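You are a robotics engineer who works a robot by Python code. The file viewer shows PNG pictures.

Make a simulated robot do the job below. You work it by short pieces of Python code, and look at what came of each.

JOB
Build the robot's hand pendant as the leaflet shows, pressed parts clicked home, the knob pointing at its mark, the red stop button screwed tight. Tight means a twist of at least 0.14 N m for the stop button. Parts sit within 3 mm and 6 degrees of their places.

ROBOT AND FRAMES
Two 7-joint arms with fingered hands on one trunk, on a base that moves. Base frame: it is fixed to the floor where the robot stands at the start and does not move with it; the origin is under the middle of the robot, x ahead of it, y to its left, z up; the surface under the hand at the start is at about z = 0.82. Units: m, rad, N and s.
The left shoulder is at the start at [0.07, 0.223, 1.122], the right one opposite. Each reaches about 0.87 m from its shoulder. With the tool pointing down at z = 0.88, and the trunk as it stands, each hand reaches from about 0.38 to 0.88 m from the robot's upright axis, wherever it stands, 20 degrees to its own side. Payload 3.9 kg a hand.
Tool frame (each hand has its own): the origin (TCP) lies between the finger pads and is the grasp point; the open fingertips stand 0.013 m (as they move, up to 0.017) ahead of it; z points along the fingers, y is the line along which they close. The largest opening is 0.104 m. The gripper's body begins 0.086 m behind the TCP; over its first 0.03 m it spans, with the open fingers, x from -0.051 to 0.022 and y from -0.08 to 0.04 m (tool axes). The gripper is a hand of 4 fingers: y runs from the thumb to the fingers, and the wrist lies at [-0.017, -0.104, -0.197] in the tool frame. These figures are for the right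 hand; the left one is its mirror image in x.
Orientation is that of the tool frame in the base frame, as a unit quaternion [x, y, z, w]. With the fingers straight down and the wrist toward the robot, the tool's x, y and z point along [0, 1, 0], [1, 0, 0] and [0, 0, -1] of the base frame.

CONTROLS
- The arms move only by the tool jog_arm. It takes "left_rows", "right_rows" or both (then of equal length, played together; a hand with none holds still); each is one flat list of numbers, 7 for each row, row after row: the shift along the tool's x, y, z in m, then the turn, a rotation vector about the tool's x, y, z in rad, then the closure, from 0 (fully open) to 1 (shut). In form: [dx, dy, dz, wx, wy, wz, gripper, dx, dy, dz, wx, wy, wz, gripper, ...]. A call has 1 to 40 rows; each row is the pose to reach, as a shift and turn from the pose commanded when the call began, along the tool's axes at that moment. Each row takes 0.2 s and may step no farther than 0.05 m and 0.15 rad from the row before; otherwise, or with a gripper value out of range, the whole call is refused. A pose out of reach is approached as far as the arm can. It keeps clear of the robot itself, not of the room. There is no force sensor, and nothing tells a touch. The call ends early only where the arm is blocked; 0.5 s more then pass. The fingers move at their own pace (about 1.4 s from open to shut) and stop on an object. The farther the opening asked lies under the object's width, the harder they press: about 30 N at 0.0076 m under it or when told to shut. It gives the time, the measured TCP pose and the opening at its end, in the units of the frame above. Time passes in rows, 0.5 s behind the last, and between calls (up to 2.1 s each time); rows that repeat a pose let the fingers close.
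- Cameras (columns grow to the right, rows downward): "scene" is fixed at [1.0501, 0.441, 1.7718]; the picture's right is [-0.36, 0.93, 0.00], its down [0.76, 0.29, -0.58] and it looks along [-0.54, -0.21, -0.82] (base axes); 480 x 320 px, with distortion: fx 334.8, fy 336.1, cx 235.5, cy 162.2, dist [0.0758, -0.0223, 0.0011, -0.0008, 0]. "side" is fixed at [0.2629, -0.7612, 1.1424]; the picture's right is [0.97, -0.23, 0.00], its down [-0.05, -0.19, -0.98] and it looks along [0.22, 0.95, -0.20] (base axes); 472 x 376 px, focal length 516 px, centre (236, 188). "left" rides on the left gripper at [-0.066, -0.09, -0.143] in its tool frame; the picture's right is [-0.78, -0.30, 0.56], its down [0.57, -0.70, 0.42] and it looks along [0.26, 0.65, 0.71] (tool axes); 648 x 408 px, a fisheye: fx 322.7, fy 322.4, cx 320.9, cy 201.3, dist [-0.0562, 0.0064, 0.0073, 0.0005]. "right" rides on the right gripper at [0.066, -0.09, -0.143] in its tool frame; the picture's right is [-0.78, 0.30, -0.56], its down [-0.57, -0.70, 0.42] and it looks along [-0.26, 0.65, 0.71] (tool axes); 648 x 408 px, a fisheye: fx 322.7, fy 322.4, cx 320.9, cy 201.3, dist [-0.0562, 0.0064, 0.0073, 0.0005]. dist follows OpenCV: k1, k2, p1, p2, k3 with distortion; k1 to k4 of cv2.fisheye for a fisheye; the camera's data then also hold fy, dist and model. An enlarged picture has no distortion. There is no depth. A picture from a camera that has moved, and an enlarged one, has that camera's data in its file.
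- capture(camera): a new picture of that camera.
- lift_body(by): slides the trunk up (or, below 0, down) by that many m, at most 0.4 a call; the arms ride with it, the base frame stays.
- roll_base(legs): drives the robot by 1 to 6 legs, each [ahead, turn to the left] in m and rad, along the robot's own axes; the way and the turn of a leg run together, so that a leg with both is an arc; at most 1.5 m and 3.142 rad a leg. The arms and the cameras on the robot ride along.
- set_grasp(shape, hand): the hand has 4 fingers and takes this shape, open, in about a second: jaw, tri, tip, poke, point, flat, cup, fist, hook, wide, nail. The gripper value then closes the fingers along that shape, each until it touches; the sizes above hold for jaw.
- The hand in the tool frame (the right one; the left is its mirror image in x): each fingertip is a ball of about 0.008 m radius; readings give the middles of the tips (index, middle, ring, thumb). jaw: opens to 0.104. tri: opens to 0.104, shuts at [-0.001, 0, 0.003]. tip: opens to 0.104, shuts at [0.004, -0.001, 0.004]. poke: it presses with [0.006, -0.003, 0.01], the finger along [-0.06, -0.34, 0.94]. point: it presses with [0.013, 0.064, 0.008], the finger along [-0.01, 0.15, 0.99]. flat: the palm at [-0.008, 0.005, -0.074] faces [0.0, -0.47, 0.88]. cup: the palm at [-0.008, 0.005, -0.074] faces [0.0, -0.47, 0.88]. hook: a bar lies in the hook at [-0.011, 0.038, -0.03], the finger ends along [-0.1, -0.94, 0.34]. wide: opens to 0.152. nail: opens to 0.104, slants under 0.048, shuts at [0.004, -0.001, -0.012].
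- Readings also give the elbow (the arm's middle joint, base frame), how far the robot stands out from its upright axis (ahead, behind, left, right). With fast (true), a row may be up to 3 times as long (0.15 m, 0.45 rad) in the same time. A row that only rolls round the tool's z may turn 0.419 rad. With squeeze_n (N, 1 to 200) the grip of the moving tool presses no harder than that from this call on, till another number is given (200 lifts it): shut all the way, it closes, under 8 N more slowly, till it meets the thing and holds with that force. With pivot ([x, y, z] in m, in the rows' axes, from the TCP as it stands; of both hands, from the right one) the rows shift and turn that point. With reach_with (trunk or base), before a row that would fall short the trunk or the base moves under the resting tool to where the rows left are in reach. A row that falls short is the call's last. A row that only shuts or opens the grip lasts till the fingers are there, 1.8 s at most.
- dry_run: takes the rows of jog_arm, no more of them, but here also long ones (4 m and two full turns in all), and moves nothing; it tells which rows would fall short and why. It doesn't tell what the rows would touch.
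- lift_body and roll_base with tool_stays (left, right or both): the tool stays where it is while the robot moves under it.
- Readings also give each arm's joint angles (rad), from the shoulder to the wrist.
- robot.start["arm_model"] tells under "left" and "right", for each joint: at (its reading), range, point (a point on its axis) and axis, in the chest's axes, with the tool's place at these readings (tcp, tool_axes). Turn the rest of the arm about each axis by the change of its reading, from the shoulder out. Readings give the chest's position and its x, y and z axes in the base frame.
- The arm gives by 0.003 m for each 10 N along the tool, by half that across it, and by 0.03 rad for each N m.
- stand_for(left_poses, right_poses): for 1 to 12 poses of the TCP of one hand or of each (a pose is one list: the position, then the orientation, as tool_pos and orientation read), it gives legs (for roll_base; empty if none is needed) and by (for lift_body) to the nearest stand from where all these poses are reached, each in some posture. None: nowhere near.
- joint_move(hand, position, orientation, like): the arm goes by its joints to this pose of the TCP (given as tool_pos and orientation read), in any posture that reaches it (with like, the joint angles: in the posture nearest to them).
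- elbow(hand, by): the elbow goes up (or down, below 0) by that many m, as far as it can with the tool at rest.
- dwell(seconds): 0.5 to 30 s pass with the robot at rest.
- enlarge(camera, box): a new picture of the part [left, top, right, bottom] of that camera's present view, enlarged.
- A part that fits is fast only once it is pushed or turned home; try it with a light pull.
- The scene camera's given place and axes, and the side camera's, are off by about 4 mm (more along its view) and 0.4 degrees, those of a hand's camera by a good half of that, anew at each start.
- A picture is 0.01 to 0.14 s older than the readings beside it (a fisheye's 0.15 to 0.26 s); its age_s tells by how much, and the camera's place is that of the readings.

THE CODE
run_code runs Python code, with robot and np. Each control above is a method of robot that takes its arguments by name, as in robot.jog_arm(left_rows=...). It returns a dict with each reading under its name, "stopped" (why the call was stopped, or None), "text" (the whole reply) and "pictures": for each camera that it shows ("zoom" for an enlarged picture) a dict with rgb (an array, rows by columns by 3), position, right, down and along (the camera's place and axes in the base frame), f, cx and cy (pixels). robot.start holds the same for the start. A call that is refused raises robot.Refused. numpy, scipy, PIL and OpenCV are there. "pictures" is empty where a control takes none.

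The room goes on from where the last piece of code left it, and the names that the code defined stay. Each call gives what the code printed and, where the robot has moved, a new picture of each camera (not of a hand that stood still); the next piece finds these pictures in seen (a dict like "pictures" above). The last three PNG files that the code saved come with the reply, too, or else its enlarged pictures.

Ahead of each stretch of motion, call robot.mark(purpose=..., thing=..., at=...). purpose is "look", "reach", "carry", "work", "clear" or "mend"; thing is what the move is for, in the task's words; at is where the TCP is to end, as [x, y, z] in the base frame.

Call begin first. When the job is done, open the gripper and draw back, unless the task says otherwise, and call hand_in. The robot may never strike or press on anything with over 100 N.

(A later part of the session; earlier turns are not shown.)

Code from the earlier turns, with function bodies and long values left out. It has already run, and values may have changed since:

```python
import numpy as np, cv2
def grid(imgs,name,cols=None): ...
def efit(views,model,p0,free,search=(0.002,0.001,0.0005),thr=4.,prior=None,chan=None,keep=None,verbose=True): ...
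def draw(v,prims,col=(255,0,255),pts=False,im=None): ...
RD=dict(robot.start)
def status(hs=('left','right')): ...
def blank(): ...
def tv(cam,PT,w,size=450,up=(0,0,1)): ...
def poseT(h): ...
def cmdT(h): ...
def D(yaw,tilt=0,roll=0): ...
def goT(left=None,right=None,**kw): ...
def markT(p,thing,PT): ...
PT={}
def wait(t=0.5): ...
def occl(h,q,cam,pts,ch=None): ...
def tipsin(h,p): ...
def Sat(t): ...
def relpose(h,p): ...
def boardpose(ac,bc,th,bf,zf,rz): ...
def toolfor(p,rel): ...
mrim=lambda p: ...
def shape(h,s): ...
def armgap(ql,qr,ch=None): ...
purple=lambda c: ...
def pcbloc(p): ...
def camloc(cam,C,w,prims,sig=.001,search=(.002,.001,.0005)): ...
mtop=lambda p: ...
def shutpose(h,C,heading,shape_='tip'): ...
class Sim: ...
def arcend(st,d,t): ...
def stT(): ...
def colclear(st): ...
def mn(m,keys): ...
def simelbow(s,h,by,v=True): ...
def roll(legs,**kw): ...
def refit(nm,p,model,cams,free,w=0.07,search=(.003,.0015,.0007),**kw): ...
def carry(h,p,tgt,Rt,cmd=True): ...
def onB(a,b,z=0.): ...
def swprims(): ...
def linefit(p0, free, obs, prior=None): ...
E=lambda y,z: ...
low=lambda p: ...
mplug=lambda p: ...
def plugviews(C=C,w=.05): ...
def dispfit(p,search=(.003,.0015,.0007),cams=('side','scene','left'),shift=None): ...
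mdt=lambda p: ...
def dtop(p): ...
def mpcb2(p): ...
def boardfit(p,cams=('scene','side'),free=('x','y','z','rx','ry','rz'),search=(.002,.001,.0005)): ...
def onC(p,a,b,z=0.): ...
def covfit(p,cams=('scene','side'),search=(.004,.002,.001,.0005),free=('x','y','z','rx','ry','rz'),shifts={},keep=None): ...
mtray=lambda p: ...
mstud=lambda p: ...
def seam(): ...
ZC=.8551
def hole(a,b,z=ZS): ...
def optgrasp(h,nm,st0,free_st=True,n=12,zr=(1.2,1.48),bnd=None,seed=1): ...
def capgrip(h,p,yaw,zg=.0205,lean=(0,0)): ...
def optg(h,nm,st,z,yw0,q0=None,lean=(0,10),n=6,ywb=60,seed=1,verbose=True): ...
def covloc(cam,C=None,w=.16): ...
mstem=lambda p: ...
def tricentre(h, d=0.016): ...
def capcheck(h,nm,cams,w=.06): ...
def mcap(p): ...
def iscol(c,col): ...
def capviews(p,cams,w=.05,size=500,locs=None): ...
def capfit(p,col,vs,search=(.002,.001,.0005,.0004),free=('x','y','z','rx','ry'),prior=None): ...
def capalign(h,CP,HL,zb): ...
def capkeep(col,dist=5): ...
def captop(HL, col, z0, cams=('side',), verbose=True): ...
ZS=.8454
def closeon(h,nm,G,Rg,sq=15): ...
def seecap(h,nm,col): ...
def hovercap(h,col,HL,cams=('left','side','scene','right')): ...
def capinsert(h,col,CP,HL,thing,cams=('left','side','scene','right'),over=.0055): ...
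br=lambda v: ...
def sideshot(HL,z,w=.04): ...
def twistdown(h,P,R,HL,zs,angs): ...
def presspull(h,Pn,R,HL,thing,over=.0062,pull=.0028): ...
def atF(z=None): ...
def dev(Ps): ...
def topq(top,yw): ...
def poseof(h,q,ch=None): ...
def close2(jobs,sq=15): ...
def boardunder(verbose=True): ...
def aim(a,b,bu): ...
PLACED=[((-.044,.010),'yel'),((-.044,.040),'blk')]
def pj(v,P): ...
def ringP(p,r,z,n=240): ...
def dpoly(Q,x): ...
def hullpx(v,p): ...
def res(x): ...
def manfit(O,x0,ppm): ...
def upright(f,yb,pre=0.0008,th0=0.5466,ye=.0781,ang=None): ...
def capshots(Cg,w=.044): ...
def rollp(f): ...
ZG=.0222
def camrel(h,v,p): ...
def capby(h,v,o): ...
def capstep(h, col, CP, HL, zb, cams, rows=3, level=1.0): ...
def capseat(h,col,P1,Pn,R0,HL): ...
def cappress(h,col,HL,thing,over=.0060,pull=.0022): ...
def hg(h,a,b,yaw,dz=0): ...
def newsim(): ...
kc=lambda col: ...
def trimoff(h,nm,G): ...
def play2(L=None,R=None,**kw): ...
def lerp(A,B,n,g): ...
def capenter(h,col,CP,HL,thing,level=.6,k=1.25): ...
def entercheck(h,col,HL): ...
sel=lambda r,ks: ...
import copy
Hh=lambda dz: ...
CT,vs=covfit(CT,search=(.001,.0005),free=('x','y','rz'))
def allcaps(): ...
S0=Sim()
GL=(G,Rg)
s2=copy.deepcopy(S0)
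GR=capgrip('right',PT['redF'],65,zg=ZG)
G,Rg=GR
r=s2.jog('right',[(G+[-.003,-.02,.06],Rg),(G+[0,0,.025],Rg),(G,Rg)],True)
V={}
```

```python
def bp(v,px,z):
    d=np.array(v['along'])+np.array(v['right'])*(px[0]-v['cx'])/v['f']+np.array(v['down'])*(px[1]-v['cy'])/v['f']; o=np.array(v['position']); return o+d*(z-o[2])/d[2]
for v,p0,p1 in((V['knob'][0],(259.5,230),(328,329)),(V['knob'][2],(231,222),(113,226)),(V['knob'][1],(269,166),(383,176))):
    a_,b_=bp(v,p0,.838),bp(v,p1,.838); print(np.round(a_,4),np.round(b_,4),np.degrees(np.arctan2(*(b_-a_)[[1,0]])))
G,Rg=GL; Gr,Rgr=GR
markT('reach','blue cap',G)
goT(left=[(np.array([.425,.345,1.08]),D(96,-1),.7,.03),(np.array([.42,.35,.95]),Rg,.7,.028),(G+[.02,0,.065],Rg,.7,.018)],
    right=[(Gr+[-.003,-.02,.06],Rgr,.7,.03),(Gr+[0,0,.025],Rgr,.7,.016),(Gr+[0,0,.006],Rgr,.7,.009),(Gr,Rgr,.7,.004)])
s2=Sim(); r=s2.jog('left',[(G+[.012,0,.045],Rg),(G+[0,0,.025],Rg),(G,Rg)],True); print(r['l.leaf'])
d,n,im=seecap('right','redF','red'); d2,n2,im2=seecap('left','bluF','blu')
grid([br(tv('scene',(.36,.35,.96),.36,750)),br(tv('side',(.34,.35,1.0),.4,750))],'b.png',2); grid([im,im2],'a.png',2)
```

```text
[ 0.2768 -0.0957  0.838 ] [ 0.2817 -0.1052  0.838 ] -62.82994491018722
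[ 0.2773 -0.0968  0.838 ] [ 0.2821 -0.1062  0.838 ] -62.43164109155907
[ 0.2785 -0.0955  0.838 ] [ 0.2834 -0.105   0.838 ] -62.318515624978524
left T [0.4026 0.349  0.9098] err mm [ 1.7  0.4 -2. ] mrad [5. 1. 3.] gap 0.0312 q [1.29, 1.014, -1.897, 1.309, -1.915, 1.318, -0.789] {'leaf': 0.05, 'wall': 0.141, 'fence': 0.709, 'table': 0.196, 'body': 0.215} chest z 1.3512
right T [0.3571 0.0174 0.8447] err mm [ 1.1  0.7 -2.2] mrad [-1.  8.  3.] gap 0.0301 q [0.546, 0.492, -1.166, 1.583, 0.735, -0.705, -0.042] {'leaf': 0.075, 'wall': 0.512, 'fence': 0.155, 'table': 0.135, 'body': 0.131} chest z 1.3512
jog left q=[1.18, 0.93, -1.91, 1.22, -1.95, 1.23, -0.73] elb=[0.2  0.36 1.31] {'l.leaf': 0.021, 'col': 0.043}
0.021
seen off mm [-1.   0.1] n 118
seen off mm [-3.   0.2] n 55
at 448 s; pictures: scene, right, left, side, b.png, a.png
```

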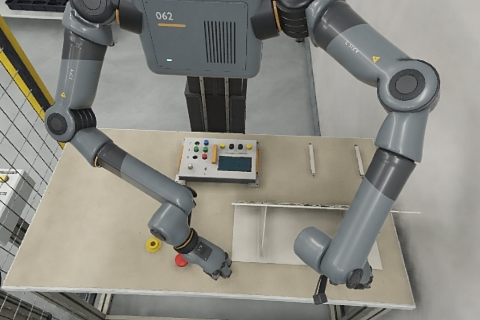

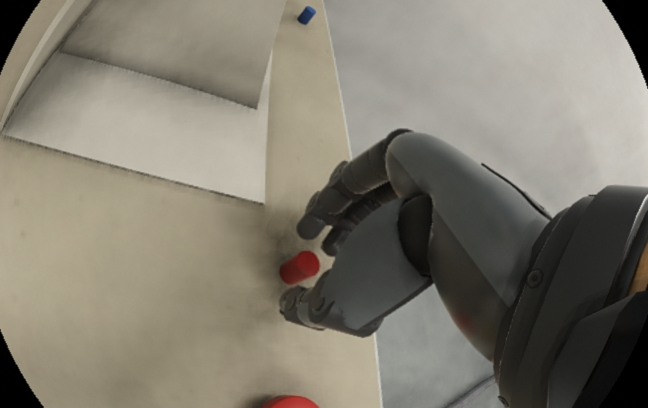

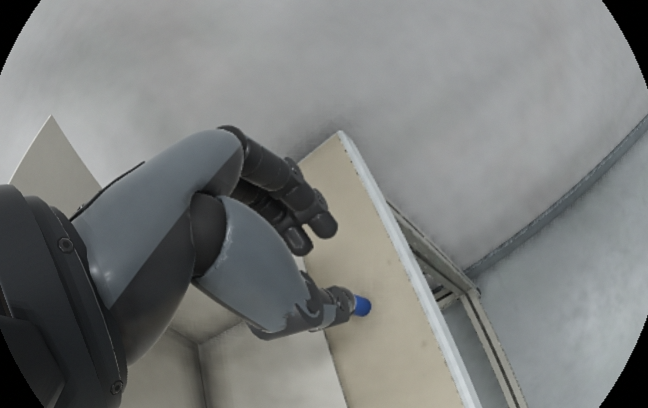

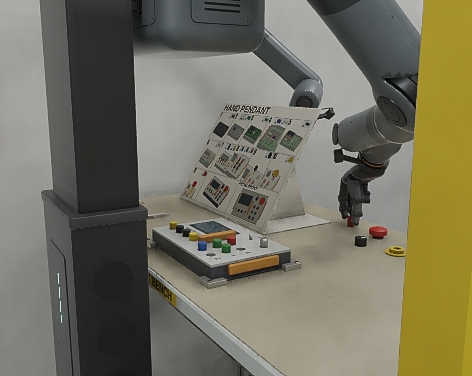

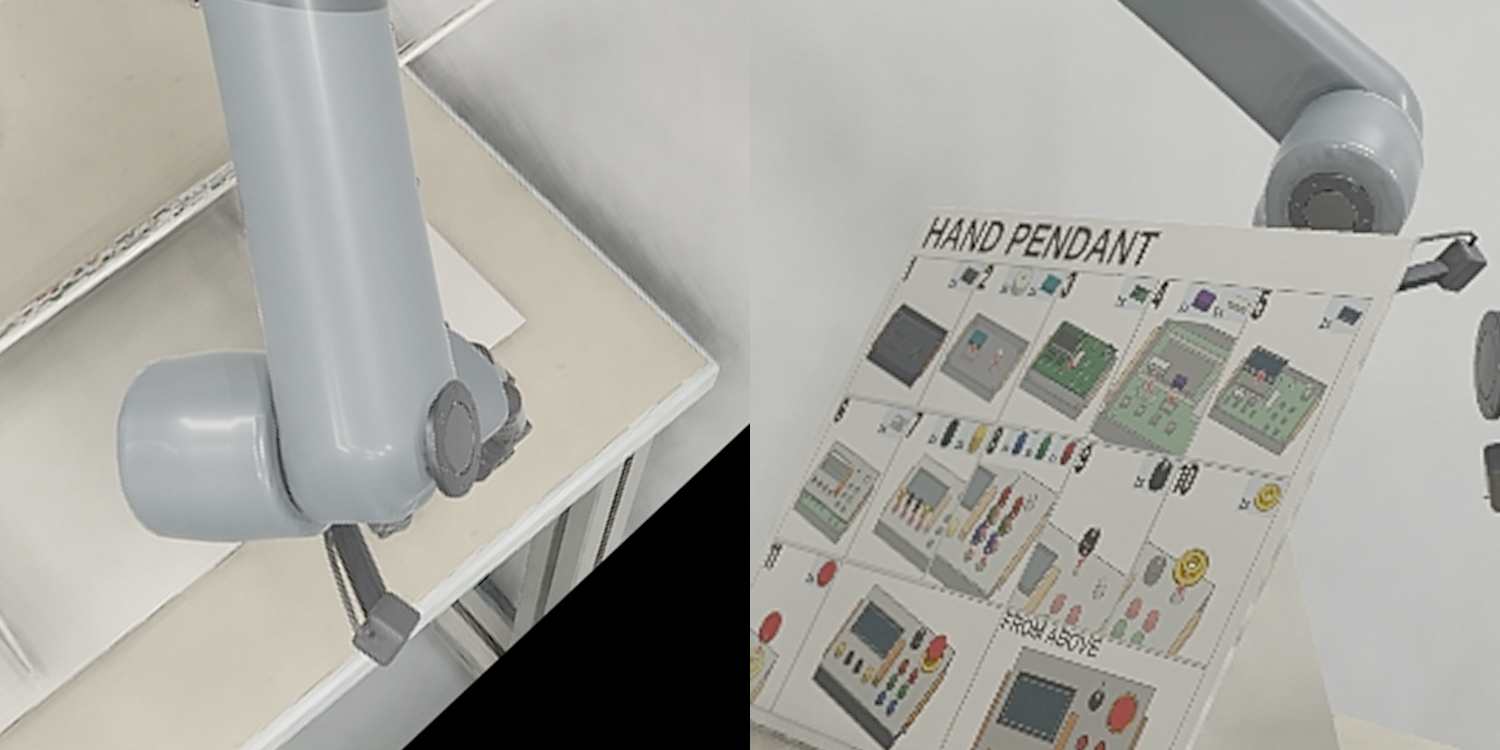

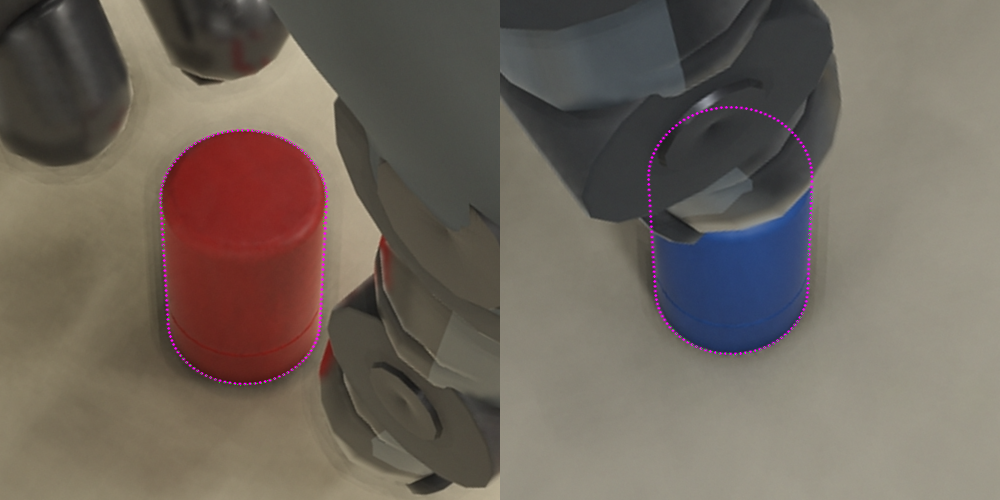

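```python
PT['bluF']['x']-=.002; GL=capgrip('left',PT['bluF'],92,zg=ZG,lean=(0,2.5)); G,Rg=GL
goT(left=[(G+[.006,0,.04],Rg,.7,.014),(G+[0,0,.024],Rg,.7,.01),(G+[0,0,.006],Rg,.7,.008),(G,Rg,.7,.004)]); wait()
d,n,im=seecap('right','redF','red'); d2,n2,im2=seecap('left','bluF','blu'); grid([im,im2],'a.png',2)
print(tipsin('left',PT['bluF'])[[0,1,3]].tolist(),tipsin('right',PT['redF'])[[0,1,3]].tolist()); status()
```

```text
left T [0.3807 0.35   0.8446] err mm [ 1.7  1.4 -2.2] mrad [5. 1. 3.] gap 0.0312 q [1.171, 0.916, -1.911, 1.21, -1.958, 1.232, -0.73] {'leaf': 0.02, 'wall': 0.153, 'fence': 0.709, 'table': 0.131, 'body': 0.208} chest z 1.3512
seen off mm [-0.5  0.3] n 114
seen off mm [2.  1.1] n 130
[[10.8, 23.2, 19.7], [-8.7, 22.3, 19.5], [3.6, -24.1, 20.9]] [[0.8, 25.1, 19.7], [18.9, 16.4, 20.5], [-10.8, -22.6, 21.4]]
left T [0.3806 0.3497 0.8447] err mm [ 1.6  1.1 -2.1] mrad [5. 1. 3.] gap 0.0312 q [1.171, 0.916, -1.911, 1.211, -1.958, 1.232, -0.73] {'leaf': 0.02, 'wall': 0.154, 'fence': 0.709, 'table': 0.131, 'body': 0.208} chest z 1.3512
right T [0.3573 0.0174 0.8449] err mm [ 1.3  0.7 -2. ] mrad [-1.  8.  3.] gap 0.0301 q [0.546, 0.492, -1.166, 1.583, 0.733, -0.705, -0.04] {'leaf': 0.075, 'wall': 0.512, 'fence': 0.154, 'table': 0.135, 'body': 0.131} chest z 1.3512
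at 451 s; pictures: scene, left, side, a.png
```

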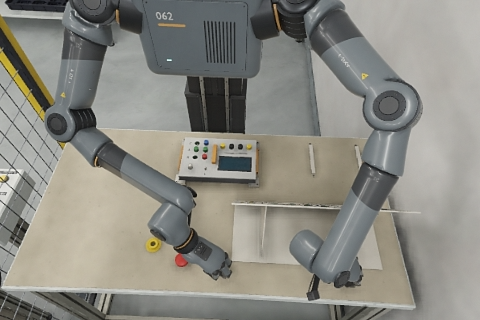

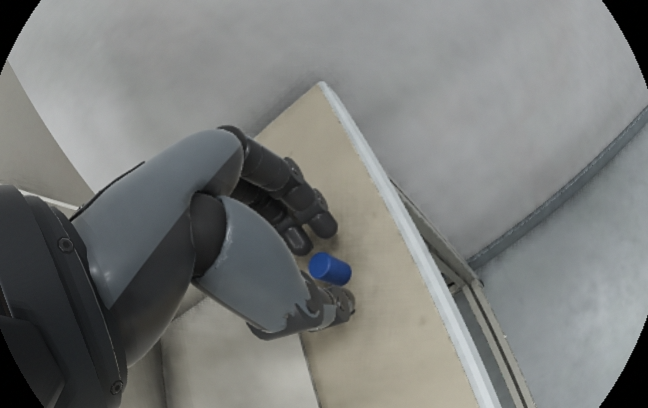

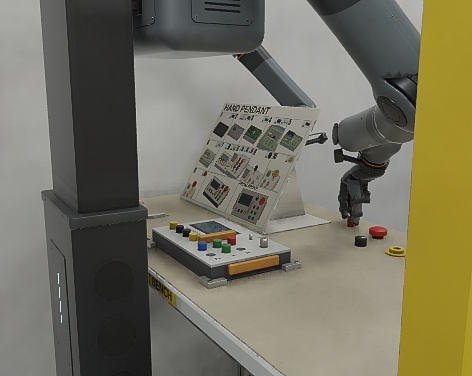

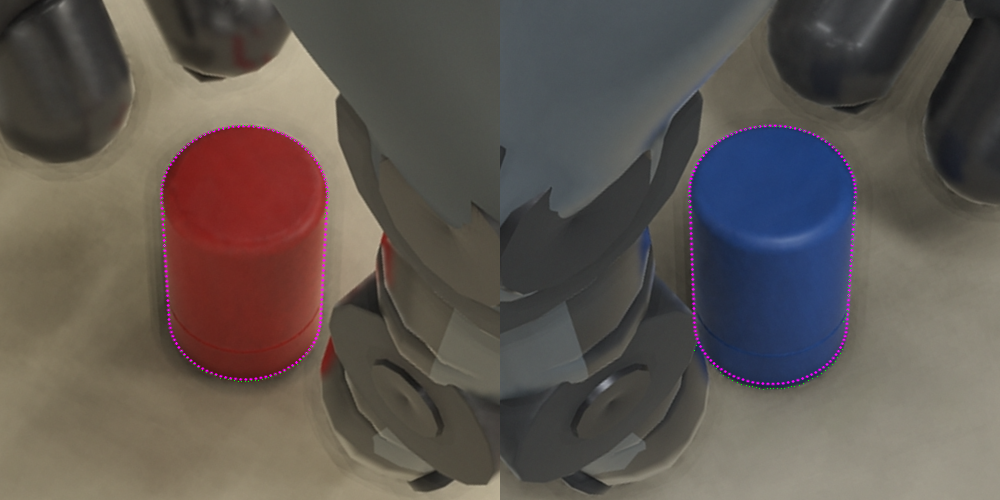

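```python
PT['bluF']['x']+=.0018; PT['bluF']['y']+=.0008; PT['redF']['x']-=.0005
GL=capgrip('left',PT['bluF'],92,zg=ZG,lean=(0,2.5)); GR=capgrip('right',PT['redF'],65,zg=ZG)
Pl,Rl=cmdT('left'); Pr,Rr=cmdT('right')
ol=trimoff('left','bluF',GL[0]); orr=trimoff('right','redF',GR[0])
Pl2=Pl-.8*ol; Pr2=Pr-.8*orr
play2([(Pl2,Rl,.76)],[(Pr2,Rr,.76)],quiet=True)
play2([(Pl2,Rl,1.)],[(Pr2,Rr,1.)],squeeze_n=12); wait()
print(tipsin('left',PT['bluF'])[[0,1,3]].tolist(),tipsin('right',PT['redF'])[[0,1,3]].tolist())
d,n,im=seecap('right','redF','red'); d2,n2,im2=seecap('left','bluF','blu'); 
p=PT['redF']; v=tv('side',(p['x'],p['y'],.836),.05,500)
grid([im,im2,draw(v,mcap(p),im=br(v))],'a.png',3)
```

```text
left off mm [ 0.1  0.4 -2. ]
right off mm [ 1.3  0.7 -1.7]
left T [0.3795 0.3484 0.8463] err mm [ 0.6  0.1 -2.1] mrad [5. 1. 3.] gap 0.0078 q [1.175, 0.922, -1.911, 1.222, -1.958, 1.236, -0.724] {'leaf': 0.019, 'wall': 0.152, 'fence': 0.709, 'table': 0.133, 'body': 0.209} chest z 1.3512
right T [0.3544 0.0172 0.8454] err mm [-0.6  1.1 -2.8] mrad [-1.  8.  3.] gap 0.0058 q [0.541, 0.496, -1.166, 1.592, 0.728, -0.707, -0.037] {'leaf': 0.075, 'wall': 0.513, 'fence': 0.153, 'table': 0.135, 'body': 0.132} chest z 1.3512
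[[7.8, 9.8, 21.2], [-11.3, 7.7, 21.7], [0.6, -14.9, 21.6]] [[-6.2, 13.6, 20.7], [11.5, 3.9, 21.4], [-7.3, -12.6, 21.0]]
seen off mm [ 2.  -0.9] n 61
seen off mm [-0.3 -0.6] n 67
at 454 s; pictures: scene, right, left, side, a.png
```

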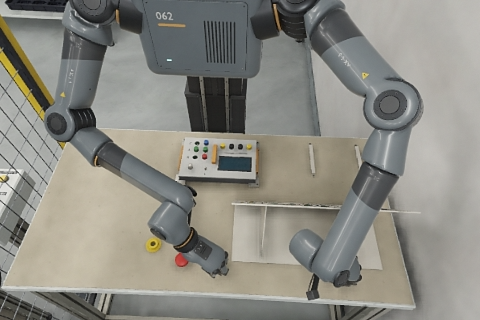

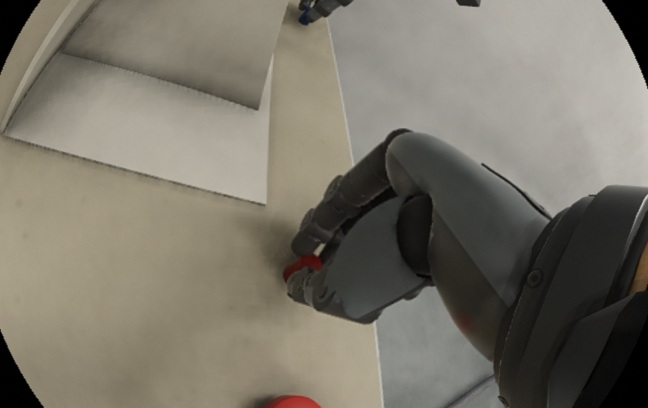

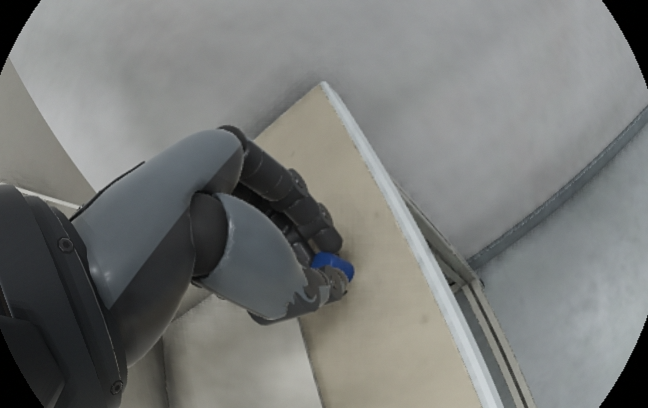

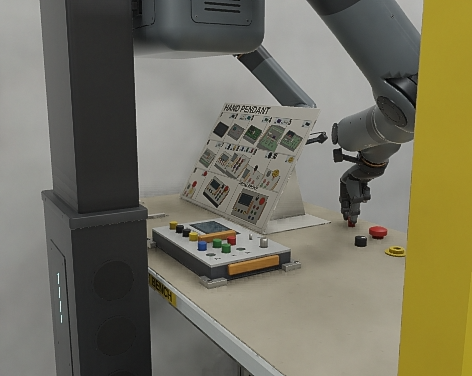

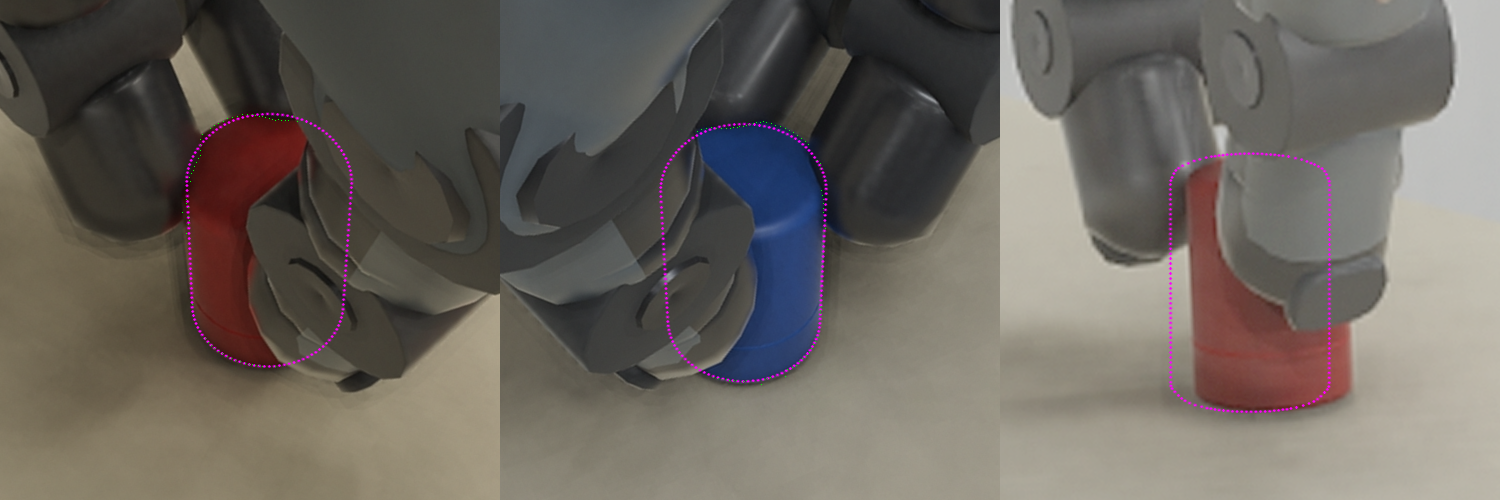

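```python
Pl,Rl=cmdT('left'); Pr,Rr=cmdT('right')
Lw=[(Pl+[.001,0,.012],Rl,1.,.008),(Pl+[.012,0,.045],Rl,1.,.016),(np.array([.42,.35,.95]),Rl,1.,.025),(np.array([.425,.345,1.08]),D(96,-1),1.,.035),(np.array([.41,.34,1.17]),D(100,-1),1.,.03)]
for yaw in(85,90):
    Rw=[(Pr+[0,0,.012],Rr,1.,.008),(Pr+[-.005,-.01,.05],Rr,1.,.018),(np.array([.26,-.08,.94]),D(yaw,-1),1.,.03)]
    s=Sim(); r=s.jog('left',[w[:2] for w in Lw],True); r=s.jog('right',[w[:2] for w in Rw],True); r=s.roll(-.26,0,True); print(r)
    r=s.jog('right',[hg('right',.004,-.08,yaw,.04),hg('right',.004,-.08,yaw,0)],True)
    pts=[onC(CT,.004,-.08)+[0,0,z] for z in(.001,.011)]; print(sel(r,('r.fence','r.lim','r.body')),[occl('right',s.q['right'],c,pts) for c in('side','scene')])
blank()
```

```text
jog left q=[1.71, 1.36, -1.78, 1.6, -1.75, 1.77, -0.88] elb=[0.14 0.41 1.46] {'l.leaf': 0.024, 'col': 0.043}
jog right q=[0.52, 1.02, -1.11, 2.19, 1.12, -0.8, -0.39] elb=[ 0.07 -0.47  1.22] {'r.leaf': 0.064, 'r.fence': 0.033, 'col': 0.043}
roll [-0.387 -0.015 -0.021] L[0.15 0.35 1.17] R[ 0.   -0.07  0.94] {'r.fence': 0.033, 'col': 0.069}
{'l.leaf': 0.079, 'l.wall': 0.097, 'l.fence': 0.709, 'l.table': 0.456, 'l.body': 0.223, 'l.lim': 0.24, 'r.leaf': 0.083, 'r.wall': 0.603, 'r.fence': 0.033, 'r.table': 0.228, 'r.body': 0.159, 'r.lim': 0.32, 'arms': 0.329, 'col': 0.069}
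jog right q=[0.47, 0.93, -1.18, 2.01, 1.1, -0.7, -0.51] elb=[-0.19 -0.45  1.19] {'r.fence': 0.04}
Traceback (most recent call last):
  File "code260", line 7, in <module>
    pts=[onC(CT,.004,-.08)+[0,0,z] for z in(.001,.011)]; print(sel(r,('r.fence','r.lim','r.body')),[occl('right',s.q['right'],c,pts) for c in('side','scene')])
                                                                                                    ~~~~^^^^^^^^^^^^^^^^^^^^^^^^^^^^
  File "code52", line 4, in occl
    C,r,n=armsph(h,np.array(q),ch or rdchest(RD)); C=W2Tn(C); o=W2T(S0[cam]['position']); out=[]
                                                                    ~~^^^^^
TypeError: 'Sim' object is not subscriptable
at 454 s; pictures: none, as the robot has not moved
```

```python
import types,dis
def gnames(code):
    s=set(i.argval for i in dis.get_instructions(code) if i.opname in('LOAD_GLOBAL','LOAD_NAME'))
    for c in code.co_consts:
        if isinstance(c,types.CodeType): s|=gnames(c)
    return s
use={}
for k,fn in list(globals().items()):
    fs=[fn] if isinstance(fn,types.FunctionType) else [m for m in vars(fn).values() if isinstance(m,types.FunctionType)] if k=='Sim' else []
    for ff in fs:
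        if ff.__globals__ is not globals(): continue
        for n in gnames(ff.__code__):
            if n in globals() and not callable(globals()[n]) and not isinstance(globals()[n],types.ModuleType): use.setdefault(n,[]).append(k)
for n,l in use.items(): print(n,type(globals()[n]).__name__,l[:9])
print(robot.start['pictures'].keys())
blank()
```

```text
robot Robot ['zoom', 'cap', 'zoomat', 'vfs', 'roll', 'play', 'lift', 'mark', 'reobs']
CUR dict ['cap', 'look', 'zoomat', 'addobs', 'thumbs', 'mzf', 'took', 'blob']
S0 Sim ['mz', 'occl']
OBS list ['addobs', 'BA', 'obs_v', 'obs_p']
POSEKEY dict ['addobs', 'zf', 'took', 'reobs']
KEYC dict ['obsray', 'BA', 'fix']
CORR dict ['obsray', 'BA', 'fix']
PTS dict ['BA', 'reobs', 'rebase']
CAMS list ['BA']
PRI dict ['BA']
VV dict ['sheet']
ZT float ['boxinit']
HOLES list ['mcov']
sc float64 ['mzf']
AM dict ['fk', 'ik', 'postures', 'best', 'sweep', 'margin', 'optgrasp', 'optg']
TC ndarray ['W2Tn', 'T2Wn', 'rebase']
DZ float64 ['W2Tn', 'T2Wn', 'rebase']
TA float64 ['W2Tn', 'T2Wn', 'standchest', 'dT', 'best', 'status', 'standT', 'reobs', 'rebase']
HS dict ['armsph']
LL float64 ['dleaf']
LF0 ndarray ['dleaf']
LU ndarray ['dleaf']
rng Generator ['postures', 'best']
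O list ['res']
RD dict ['roll', 'pose', 'took', 'status', 'lift', 'standT', 'tipsT', 'sim', 'families']
TG list ['evalstand']
CMD dict ['rowsfor', 'path', 'status', 'play', 'lift', 'sync', 'cmdT', 'jm', 'grip']
TAIL list ['path']
LOG list ['took']
GRIP dict ['play', '_path', 'playT', 'shape']
LM dict ['reobs']
Rl ndarray ['leafview']
tl ndarray ['leafview']
FEN dict ['seats']
RING dict ['seats']
H4 ndarray ['pcbprims', 'mrim']
PT dict ['capclear', 'optgrasp', 'optg', 'capcheck', 'closeon', 'seecap', 'close2', 'trimoff']
S_end ndarray ['Sat']
S ndarray ['Sat']
PB dict ['boardpose', 'onB', 'dispfit']
SW list ['pcbloc', 'swprims', 'mpcb2', 'mstem']
SHIFTS list ['camloc']
ims list ['refit']
sl ndarray ['plugviews']
sr ndarray ['plugviews']
CT dict ['hole', 'covloc', 'capviews', 'capfit', 'boardunder', 'capshots', 'capenter', 'entercheck']
ZC float ['capkeep', 'captop', 'hovercap', 'capinsert', 'sideshot', 'presspull', 'upright', 'capshots', 'capstep']
ZG float ['closeon', 'close2', 'hg', 'trimoff']
ZS float ['capinsert', 'presspull', 'boardunder', 'aim', 'capenter', 'capseat', 'cappress', 'hg', 'Hh']
stF tuple ['atF']
qY ndarray ['topq']
PLACED list ['boardunder', 'allcaps']
R0 ndarray ['upright', 'rollp']
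Pm ndarray ['upright']
Cb ndarray ['upright']
P0 ndarray ['rollp']
pv ndarray ['rollp']
dict_keys(['scene', 'right', 'left', 'side'])
at 454 s; pictures: a.png
```

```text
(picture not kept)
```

```python
S0=robot.start['pictures']
for yaw in(80,88):
    Rw=[(Pr+[0,0,.012],Rr,1.,.008),(Pr+[-.005,-.01,.05],Rr,1.,.018),(np.array([.275,-.06,.93]),D(yaw-8,-1),1.,.03)]
    s=Sim(); r=s.jog('left',[w[:2] for w in Lw],False); r=s.jog('right',[w[:2] for w in Rw],True); r=s.roll(-.26,0,True)
    r=s.jog('right',[hg('right',.004,-.08,yaw,.04),hg('right',.004,-.08,yaw,0)],True)
    pts=[onC(CT,.004,-.08)+[0,0,z] for z in(.001,.011)]; print(sel(r,('r.fence','r.lim','r.body')),[occl('right',s.q['right'],c,pts,s.ch()) for c in('side','scene')])
blank()
```

```text
jog right q=[0.43, 0.91, -1.09, 2.15, 0.82, -0.81, -0.08] elb=[ 0.06 -0.45  1.18] {'r.leaf': 0.063, 'r.fence': 0.05, 'col': 0.043}
roll [-0.387 -0.015 -0.021] L[0.15 0.35 1.17] R[ 0.02 -0.05  0.93] {'r.leaf': 0.062, 'r.fence': 0.051, 'col': 0.069}
jog right q=[0.44, 0.94, -1.18, 2.03, 0.99, -0.68, -0.38] elb=[-0.2  -0.45  1.19] {'r.fence': 0.041}
{'r.fence': 0.041, 'r.lim': 0.37, 'r.body': 0.147} [[0.006, 0.001], [-0.002, -0.006]]
jog right q=[0.51, 0.93, -1.12, 2.12, 1.0, -0.8, -0.26] elb=[ 0.08 -0.45  1.2 ] {'r.leaf': 0.061, 'r.fence': 0.05, 'col': 0.043}
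roll [-0.387 -0.015 -0.021] L[0.15 0.35 1.17] R[ 0.02 -0.05  0.93] {'r.leaf': 0.063, 'r.fence': 0.051, 'col': 0.069}
jog right q=[0.51, 0.93, -1.2, 1.99, 1.17, -0.71, -0.59] elb=[-0.19 -0.45  1.2 ] {'r.fence': 0.044}
{'r.fence': 0.044, 'r.lim': 0.4, 'r.body': 0.162} [[0.01, 0.005], [0.003, -0.001]]
at 454 s; pictures: a.png
```

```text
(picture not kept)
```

```python
Rw=[(Pr+[0,0,.012],Rr,1.,.008),(Pr+[-.005,-.01,.05],Rr,1.,.018),(np.array([.275,-.07,.93]),D(84,-1),1.,.025)]
markT('carry','red cap',hg('right',.004,-.08,91,.014)[0])
goT(left=Lw,right=Rw,squeeze_n=11)
assert poseT('left')[0][2]>1.16
roll([[-.26,0]]); status()
print(np.round(np.array(RD['left_fingertips'])*1e3,1).tolist(),np.round(np.array(RD['right_fingertips'])*1e3,1).tolist())
blank()
```

```text
left T [0.4137 0.3399 1.1667] err mm [ 3.7 -0.1 -3.3] mrad [ 5.  1. -1.] gap 0.0077 q [1.7, 1.34, -1.78, 1.581, -1.756, 1.758, -0.88] {'leaf': 0.119, 'wall': 0.106, 'fence': 0.706, 'table': 0.453, 'body': 0.222} chest z 1.3556
right T [ 0.275  -0.0691  0.9271] err mm [-0.   0.9 -2.9] mrad [ 4.  6. -0.] gap 0.0052 q [0.536, 0.96, -1.141, 2.11, 1.1, -0.775, -0.379] {'leaf': 0.076, 'wall': 0.598, 'fence': 0.044, 'table': 0.216, 'body': 0.165} chest z 1.3556
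stand [-0.384 -0.02  -0.012] col 0.300
left T [0.1544 0.3421 1.1645] err mm [0. 0. 0.] mrad [0. 0. 0.] gap 0.0078 q [1.7, 1.34, -1.78, 1.583, -1.756, 1.756, -0.881] {'leaf': 0.149, 'wall': 0.102, 'fence': 0.714, 'table': 0.451, 'body': 0.222} chest z 1.3555
right T [ 0.0147 -0.0676  0.927 ] err mm [0. 0. 0.] mrad [0. 0. 0.] gap 0.0052 q [0.536, 0.96, -1.141, 2.11, 1.101, -0.775, -0.379] {'leaf': 0.162, 'wall': 0.595, 'fence': 0.048, 'table': 0.215, 'body': 0.165} chest z 1.3555
[[-8.2, 12.1, 3.8], [10.9, 10.8, 4.1], [29.5, -4.1, -66.1], [-0.1, -12.3, 3.2]] [[8.8, 11.5, 3.7], [-10.9, 10.3, 4.1], [-30.0, -3.3, -65.2], [-0.1, -13.1, 2.7]]
at 459 s; pictures: scene, right, left, side, a.png
```

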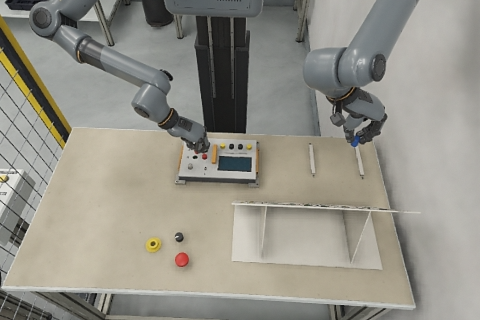

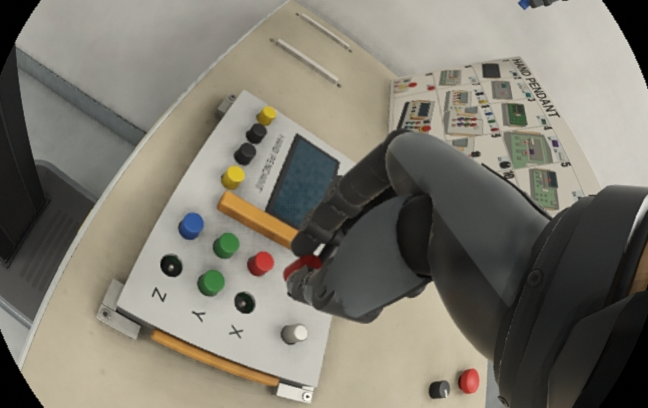

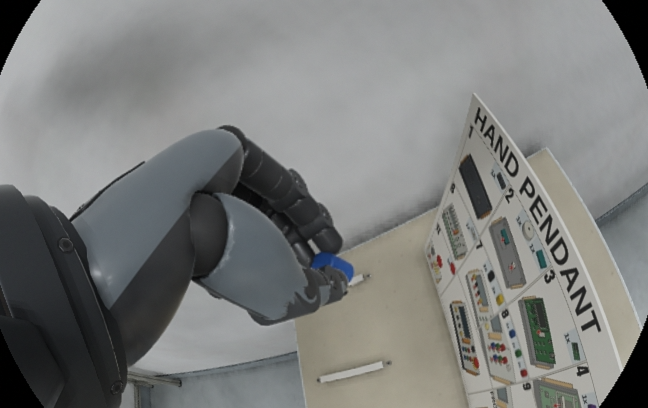

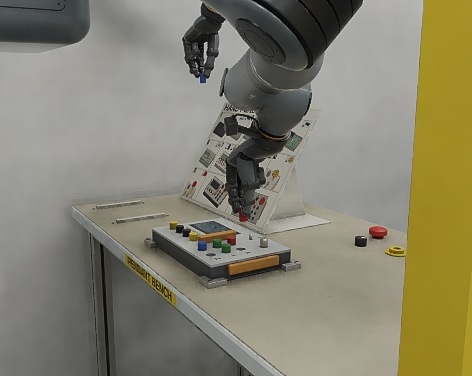

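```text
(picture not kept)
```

```python
wait(); sh=covloc('right'); assert np.abs(sh).max()<.004
Hh=lambda dz: hg('right',.004,-.080,91,ZC-ZS+dz)
markT('carry','red cap',Hh(.004)[0])
goT(right=[(Hh(.022)[0],Hh(0)[1],1.,.01),(*Hh(.0045),1.,.006)],
    left=[(np.array([.03,.24,1.05]),D(70,-1),1.,.04),(np.array([-.02,.17,.97]),D(45,-1),1.,.03)],squeeze_n=11)
wait()
CT,vs=covfit(CT,search=(.001,.0005),free=('x','y','rz'))
bu=boardunder(); HL=aim(.004,-.08,bu)
CP=hovercap('right','red',HL,('right','side','scene','left'))
```

```text
{'x': -0.0, 'y': 0.0007, 'z': -0.0005} ['right n=947 med=0.09']
shift [ 0.02 -0.7   0.53] tool [-0.1  -0.69 -0.54]
left T [-0.0227  0.1715  0.9716] err mm [-2.7  1.5  1.6] mrad [-4.  3. -0.] gap 0.0081 q [1.449, 1.025, -1.963, 2.279, -2.389, 1.518, -0.565] {'leaf': 0.194, 'wall': 0.145, 'fence': 0.601, 'table': 0.259, 'body': 0.088} chest z 1.3542
right T [ 0.0015 -0.0802  0.8861] err mm [-1.1  0.6  0.8] mrad [-4. -4. -3.] gap 0.004 q [0.536, 0.946, -1.199, 2.023, 1.203, -0.742, -0.611] {'leaf': 0.164, 'wall': 0.609, 'fence': 0.051, 'table': 0.174, 'body': 0.171} chest z 1.3542
{'x': 0.0, 'y': 0.0012, 'rz': -0.0021} ['scene n=758 med=0.19', 'scene n=928 med=0.13', 'side n=812 med=0.17', 'side n=845 med=0.16']
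board vs cover mm [0.47 0.28] mrad -0.2 [[0.5, 0.3], [0.5, 0.3], [0.5, 0.2], [0.5, 0.3], [0.5, 0.3], [0.4, 0.3], [0.4, 0.2], [0.5, 0.5]]
stem off hole mm [0.45 0.28]
{'x': -0.0004, 'y': -0.0007, 'z': 0.0008} ['right n=787 med=0.09']
shift [ 0.42  0.7  -0.79] tool [-0.43  0.69  0.8 ]
{'x': -0.0006, 'y': -0.0013, 'z': 0.0013} ['left n=596 med=0.09']
shift [ 0.59  1.26 -1.3 ] tool [0.48 1.29 1.32]
{'x': 0.0044, 'y': -0.0795, 'z': 0.8614, 'rx': -0.0255, 'ry': -0.0286} ['right n=42 med=0.15', 'side n=117 med=0.06', 'scene n=26 med=0.34']
to hole mm [ 0.3 -0.8  6.3] TCP over bottom 24.7
at 463 s; pictures: scene, right, left, side, a.png
```

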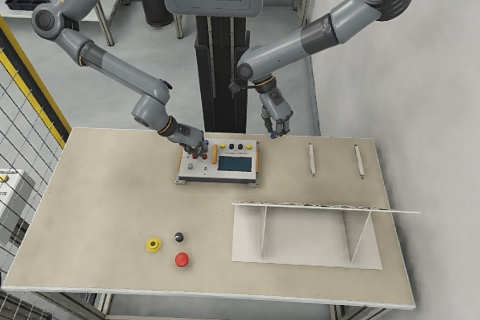

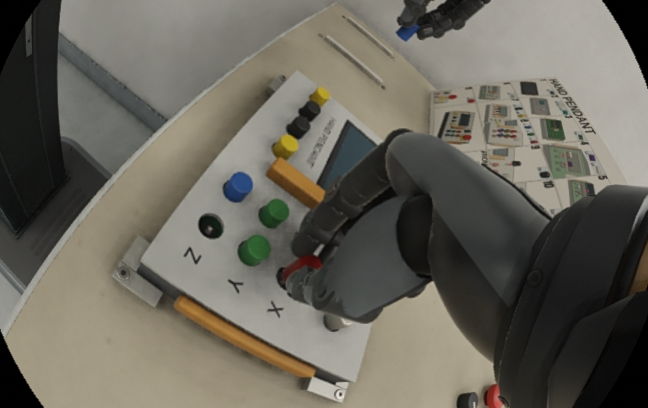

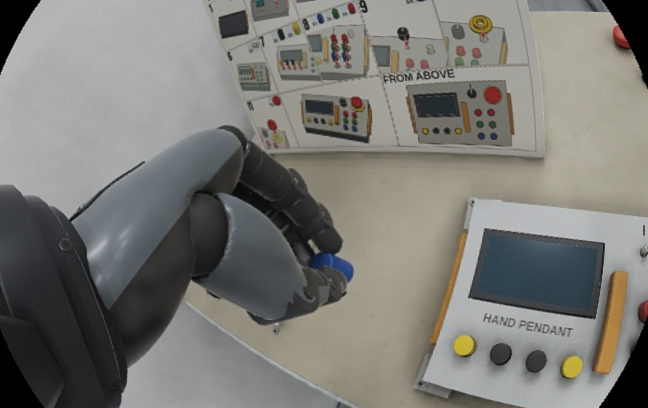

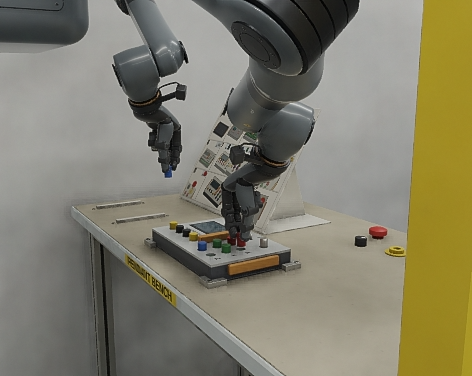

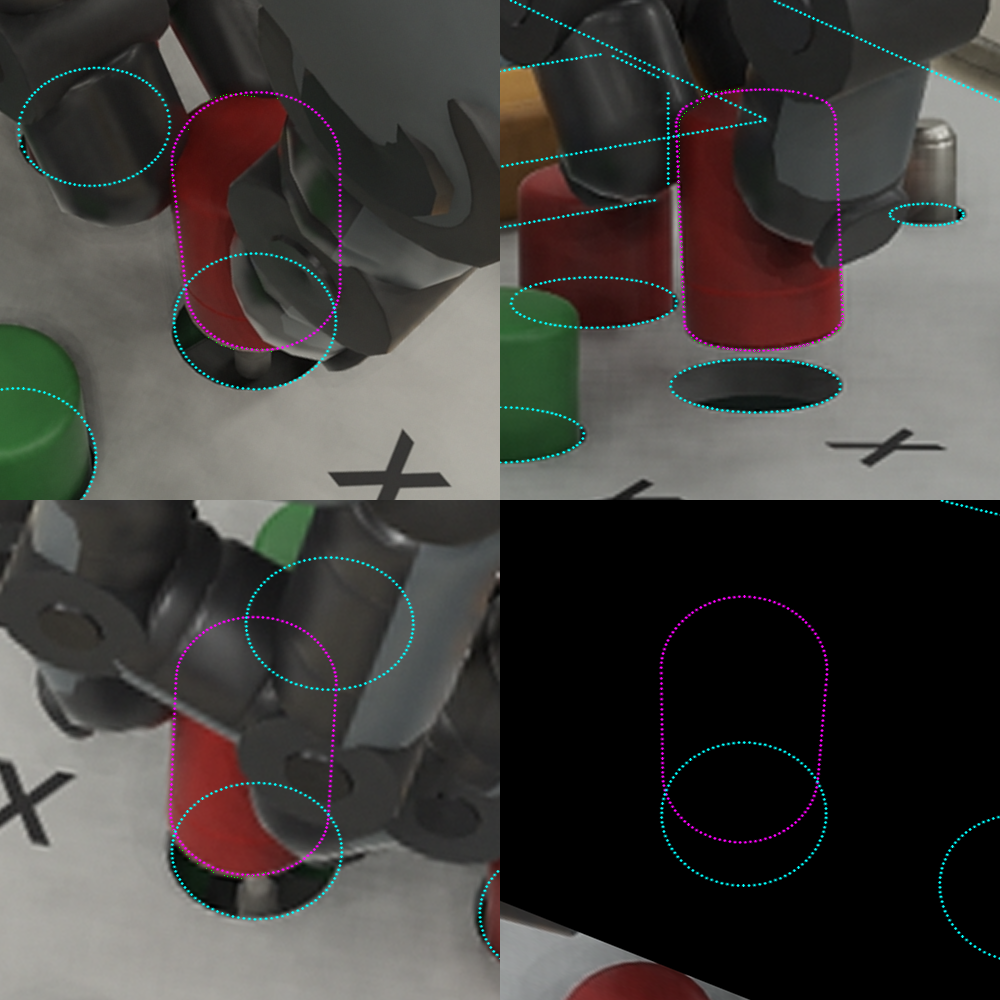

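```python
markT('carry','red cap',np.array([HL['x'],HL['y'],.882]))
CP=capstep('right','red',CP,HL,ZC+.0018,('right','side','scene'),level=.6)
import shutil; shutil.copy('a.png','c.png')
if max(abs(CP['x']-HL['x']),abs(CP['y']-HL['y']))<.0013 and abs(CP['z']-ZC-.0018)<.0015:
    C2,P1,Pn,R0,e=capenter('right','red',CP,HL,'red cap',level=0.,k=1.)
    if C2['z']<ZC-.0010 and e[2]<1.8 and abs(C2['ry'])<.07:
        q,im=capseat('right','red',P1,Pn,R0,HL); grid([im,sideshot(HL,ZS)],'b.png',2)
```

```text
{'x': 0.0004, 'y': -0.0003, 'z': 0.0007} ['right n=805 med=0.07']
shift [-0.4   0.29 -0.71] tool [0.39 0.27 0.73]
{'x': 0.0037, 'y': -0.079, 'z': 0.8571, 'rx': -0.0074, 'ry': 0.011} ['right n=42 med=0.13', 'side n=101 med=0.04', 'scene n=9 med=0.42']
to hole mm [-0.4 -0.3  2. ]
right T [ 0.0011 -0.0794  0.883 ] err mm [-1.6  0.9  2.2] mrad [ 1. -6. -1.] gap 0.0039 q [0.534, 0.937, -1.196, 1.997, 1.255, -0.73, -0.654] {'leaf': 0.162, 'wall': 0.608, 'fence': 0.053, 'table': 0.166, 'body': 0.175} chest z 1.3542
{'x': 0.0045, 'z': 0.8533, 'ry': 0.0268} ['side n=46 med=0.05']
to hole mm [ 0.4 -1.8] err [-0.7 -0.4  0.3]
right T [ 0.0017 -0.0772  0.8711] err mm [-1.3  2.9  3.6] mrad [ 1. -6. -3.] gap 0.0042 q [0.531, 0.918, -1.21, 1.965, 1.248, -0.714, -0.668] {'leaf': 0.157, 'wall': 0.608, 'fence': 0.056, 'table': 0.155, 'body': 0.176} chest z 1.3543
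tips [12.6 12.6 12. ]
top above cover 14.51 mm, a off 0.17
at 467 s; pictures: scene, right, side, c.png, a.png, b.png
```

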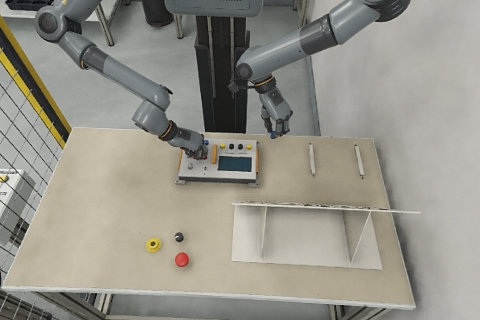

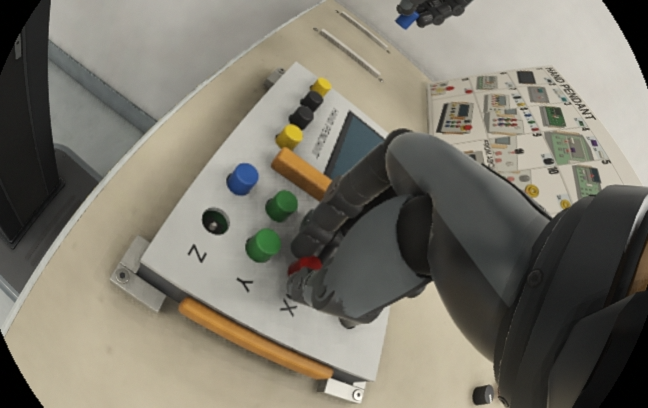

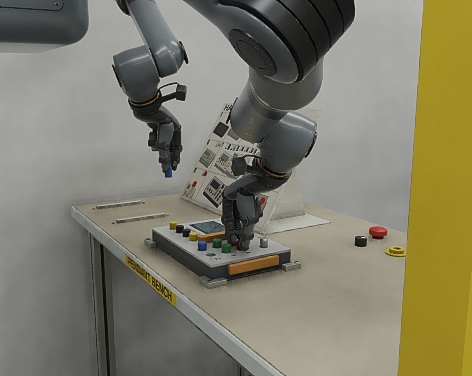

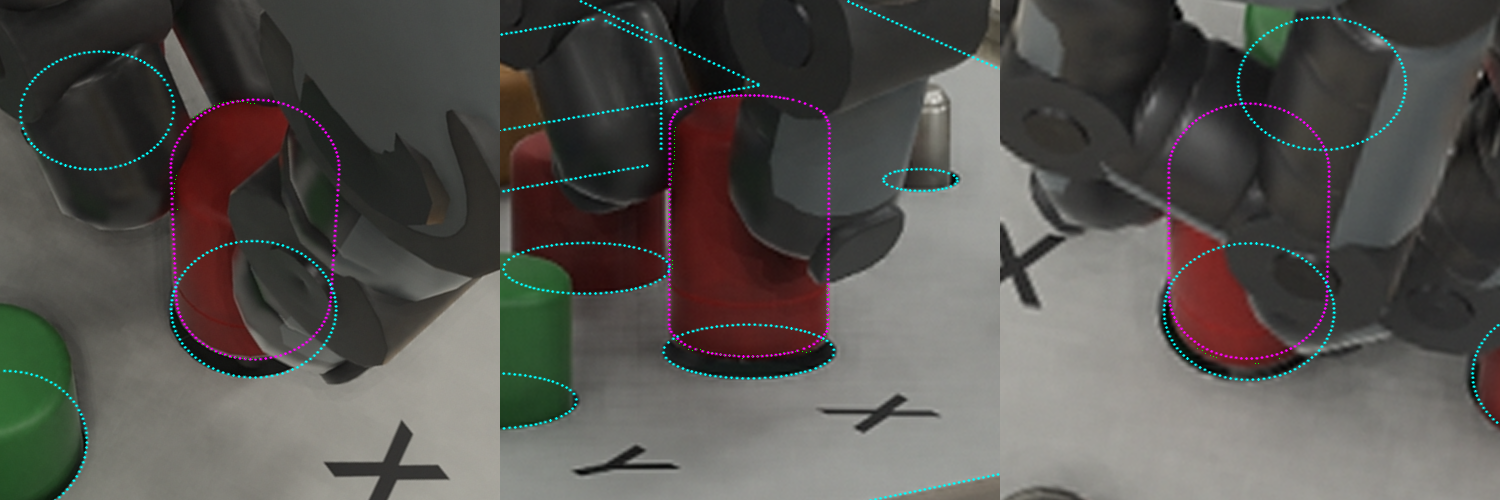

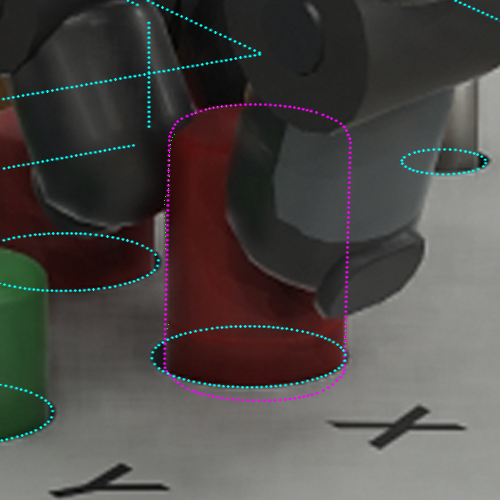

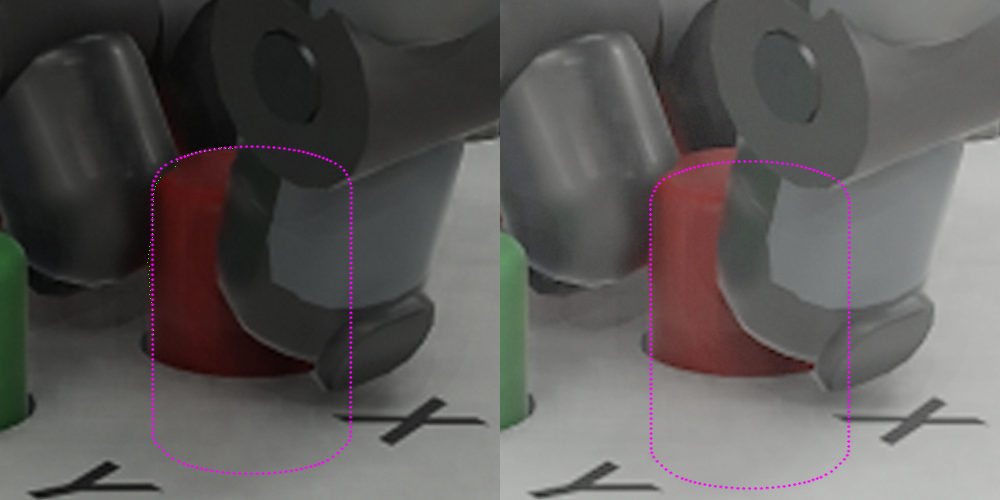

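```python
grid(cappress('right','red',HL,'red cap',over=.0060,pull=.0016),'a.png',2)
```

```text
right T [ 0.0007 -0.0795  0.8691] err mm [-2.4  0.6  6.1] mrad [ -1. -10.  -3.] gap 0.0043 q [0.532, 0.911, -1.211, 1.955, 1.25, -0.714, -0.674] {'leaf': 0.157, 'wall': 0.609, 'fence': 0.056, 'table': 0.154, 'body': 0.177} chest z 1.3547
top above cover 13.42 mm, a off 0.53
tips [10.5 10.6 10.1]
right T [ 0.0028 -0.0782  0.8706] err mm [-0.3  1.9 -0.1] mrad [-1. -8. -3.] gap 0.0041 q [0.532, 0.918, -1.208, 1.965, 1.25, -0.719, -0.667] {'leaf': 0.158, 'wall': 0.609, 'fence': 0.056, 'table': 0.156, 'body': 0.176} chest z 1.355
top above cover 13.43 mm, a off 0.34
hand rose 1.5 mm tips [12.1 12.1 11.6]
at 469 s; pictures: scene, side, a.png
```

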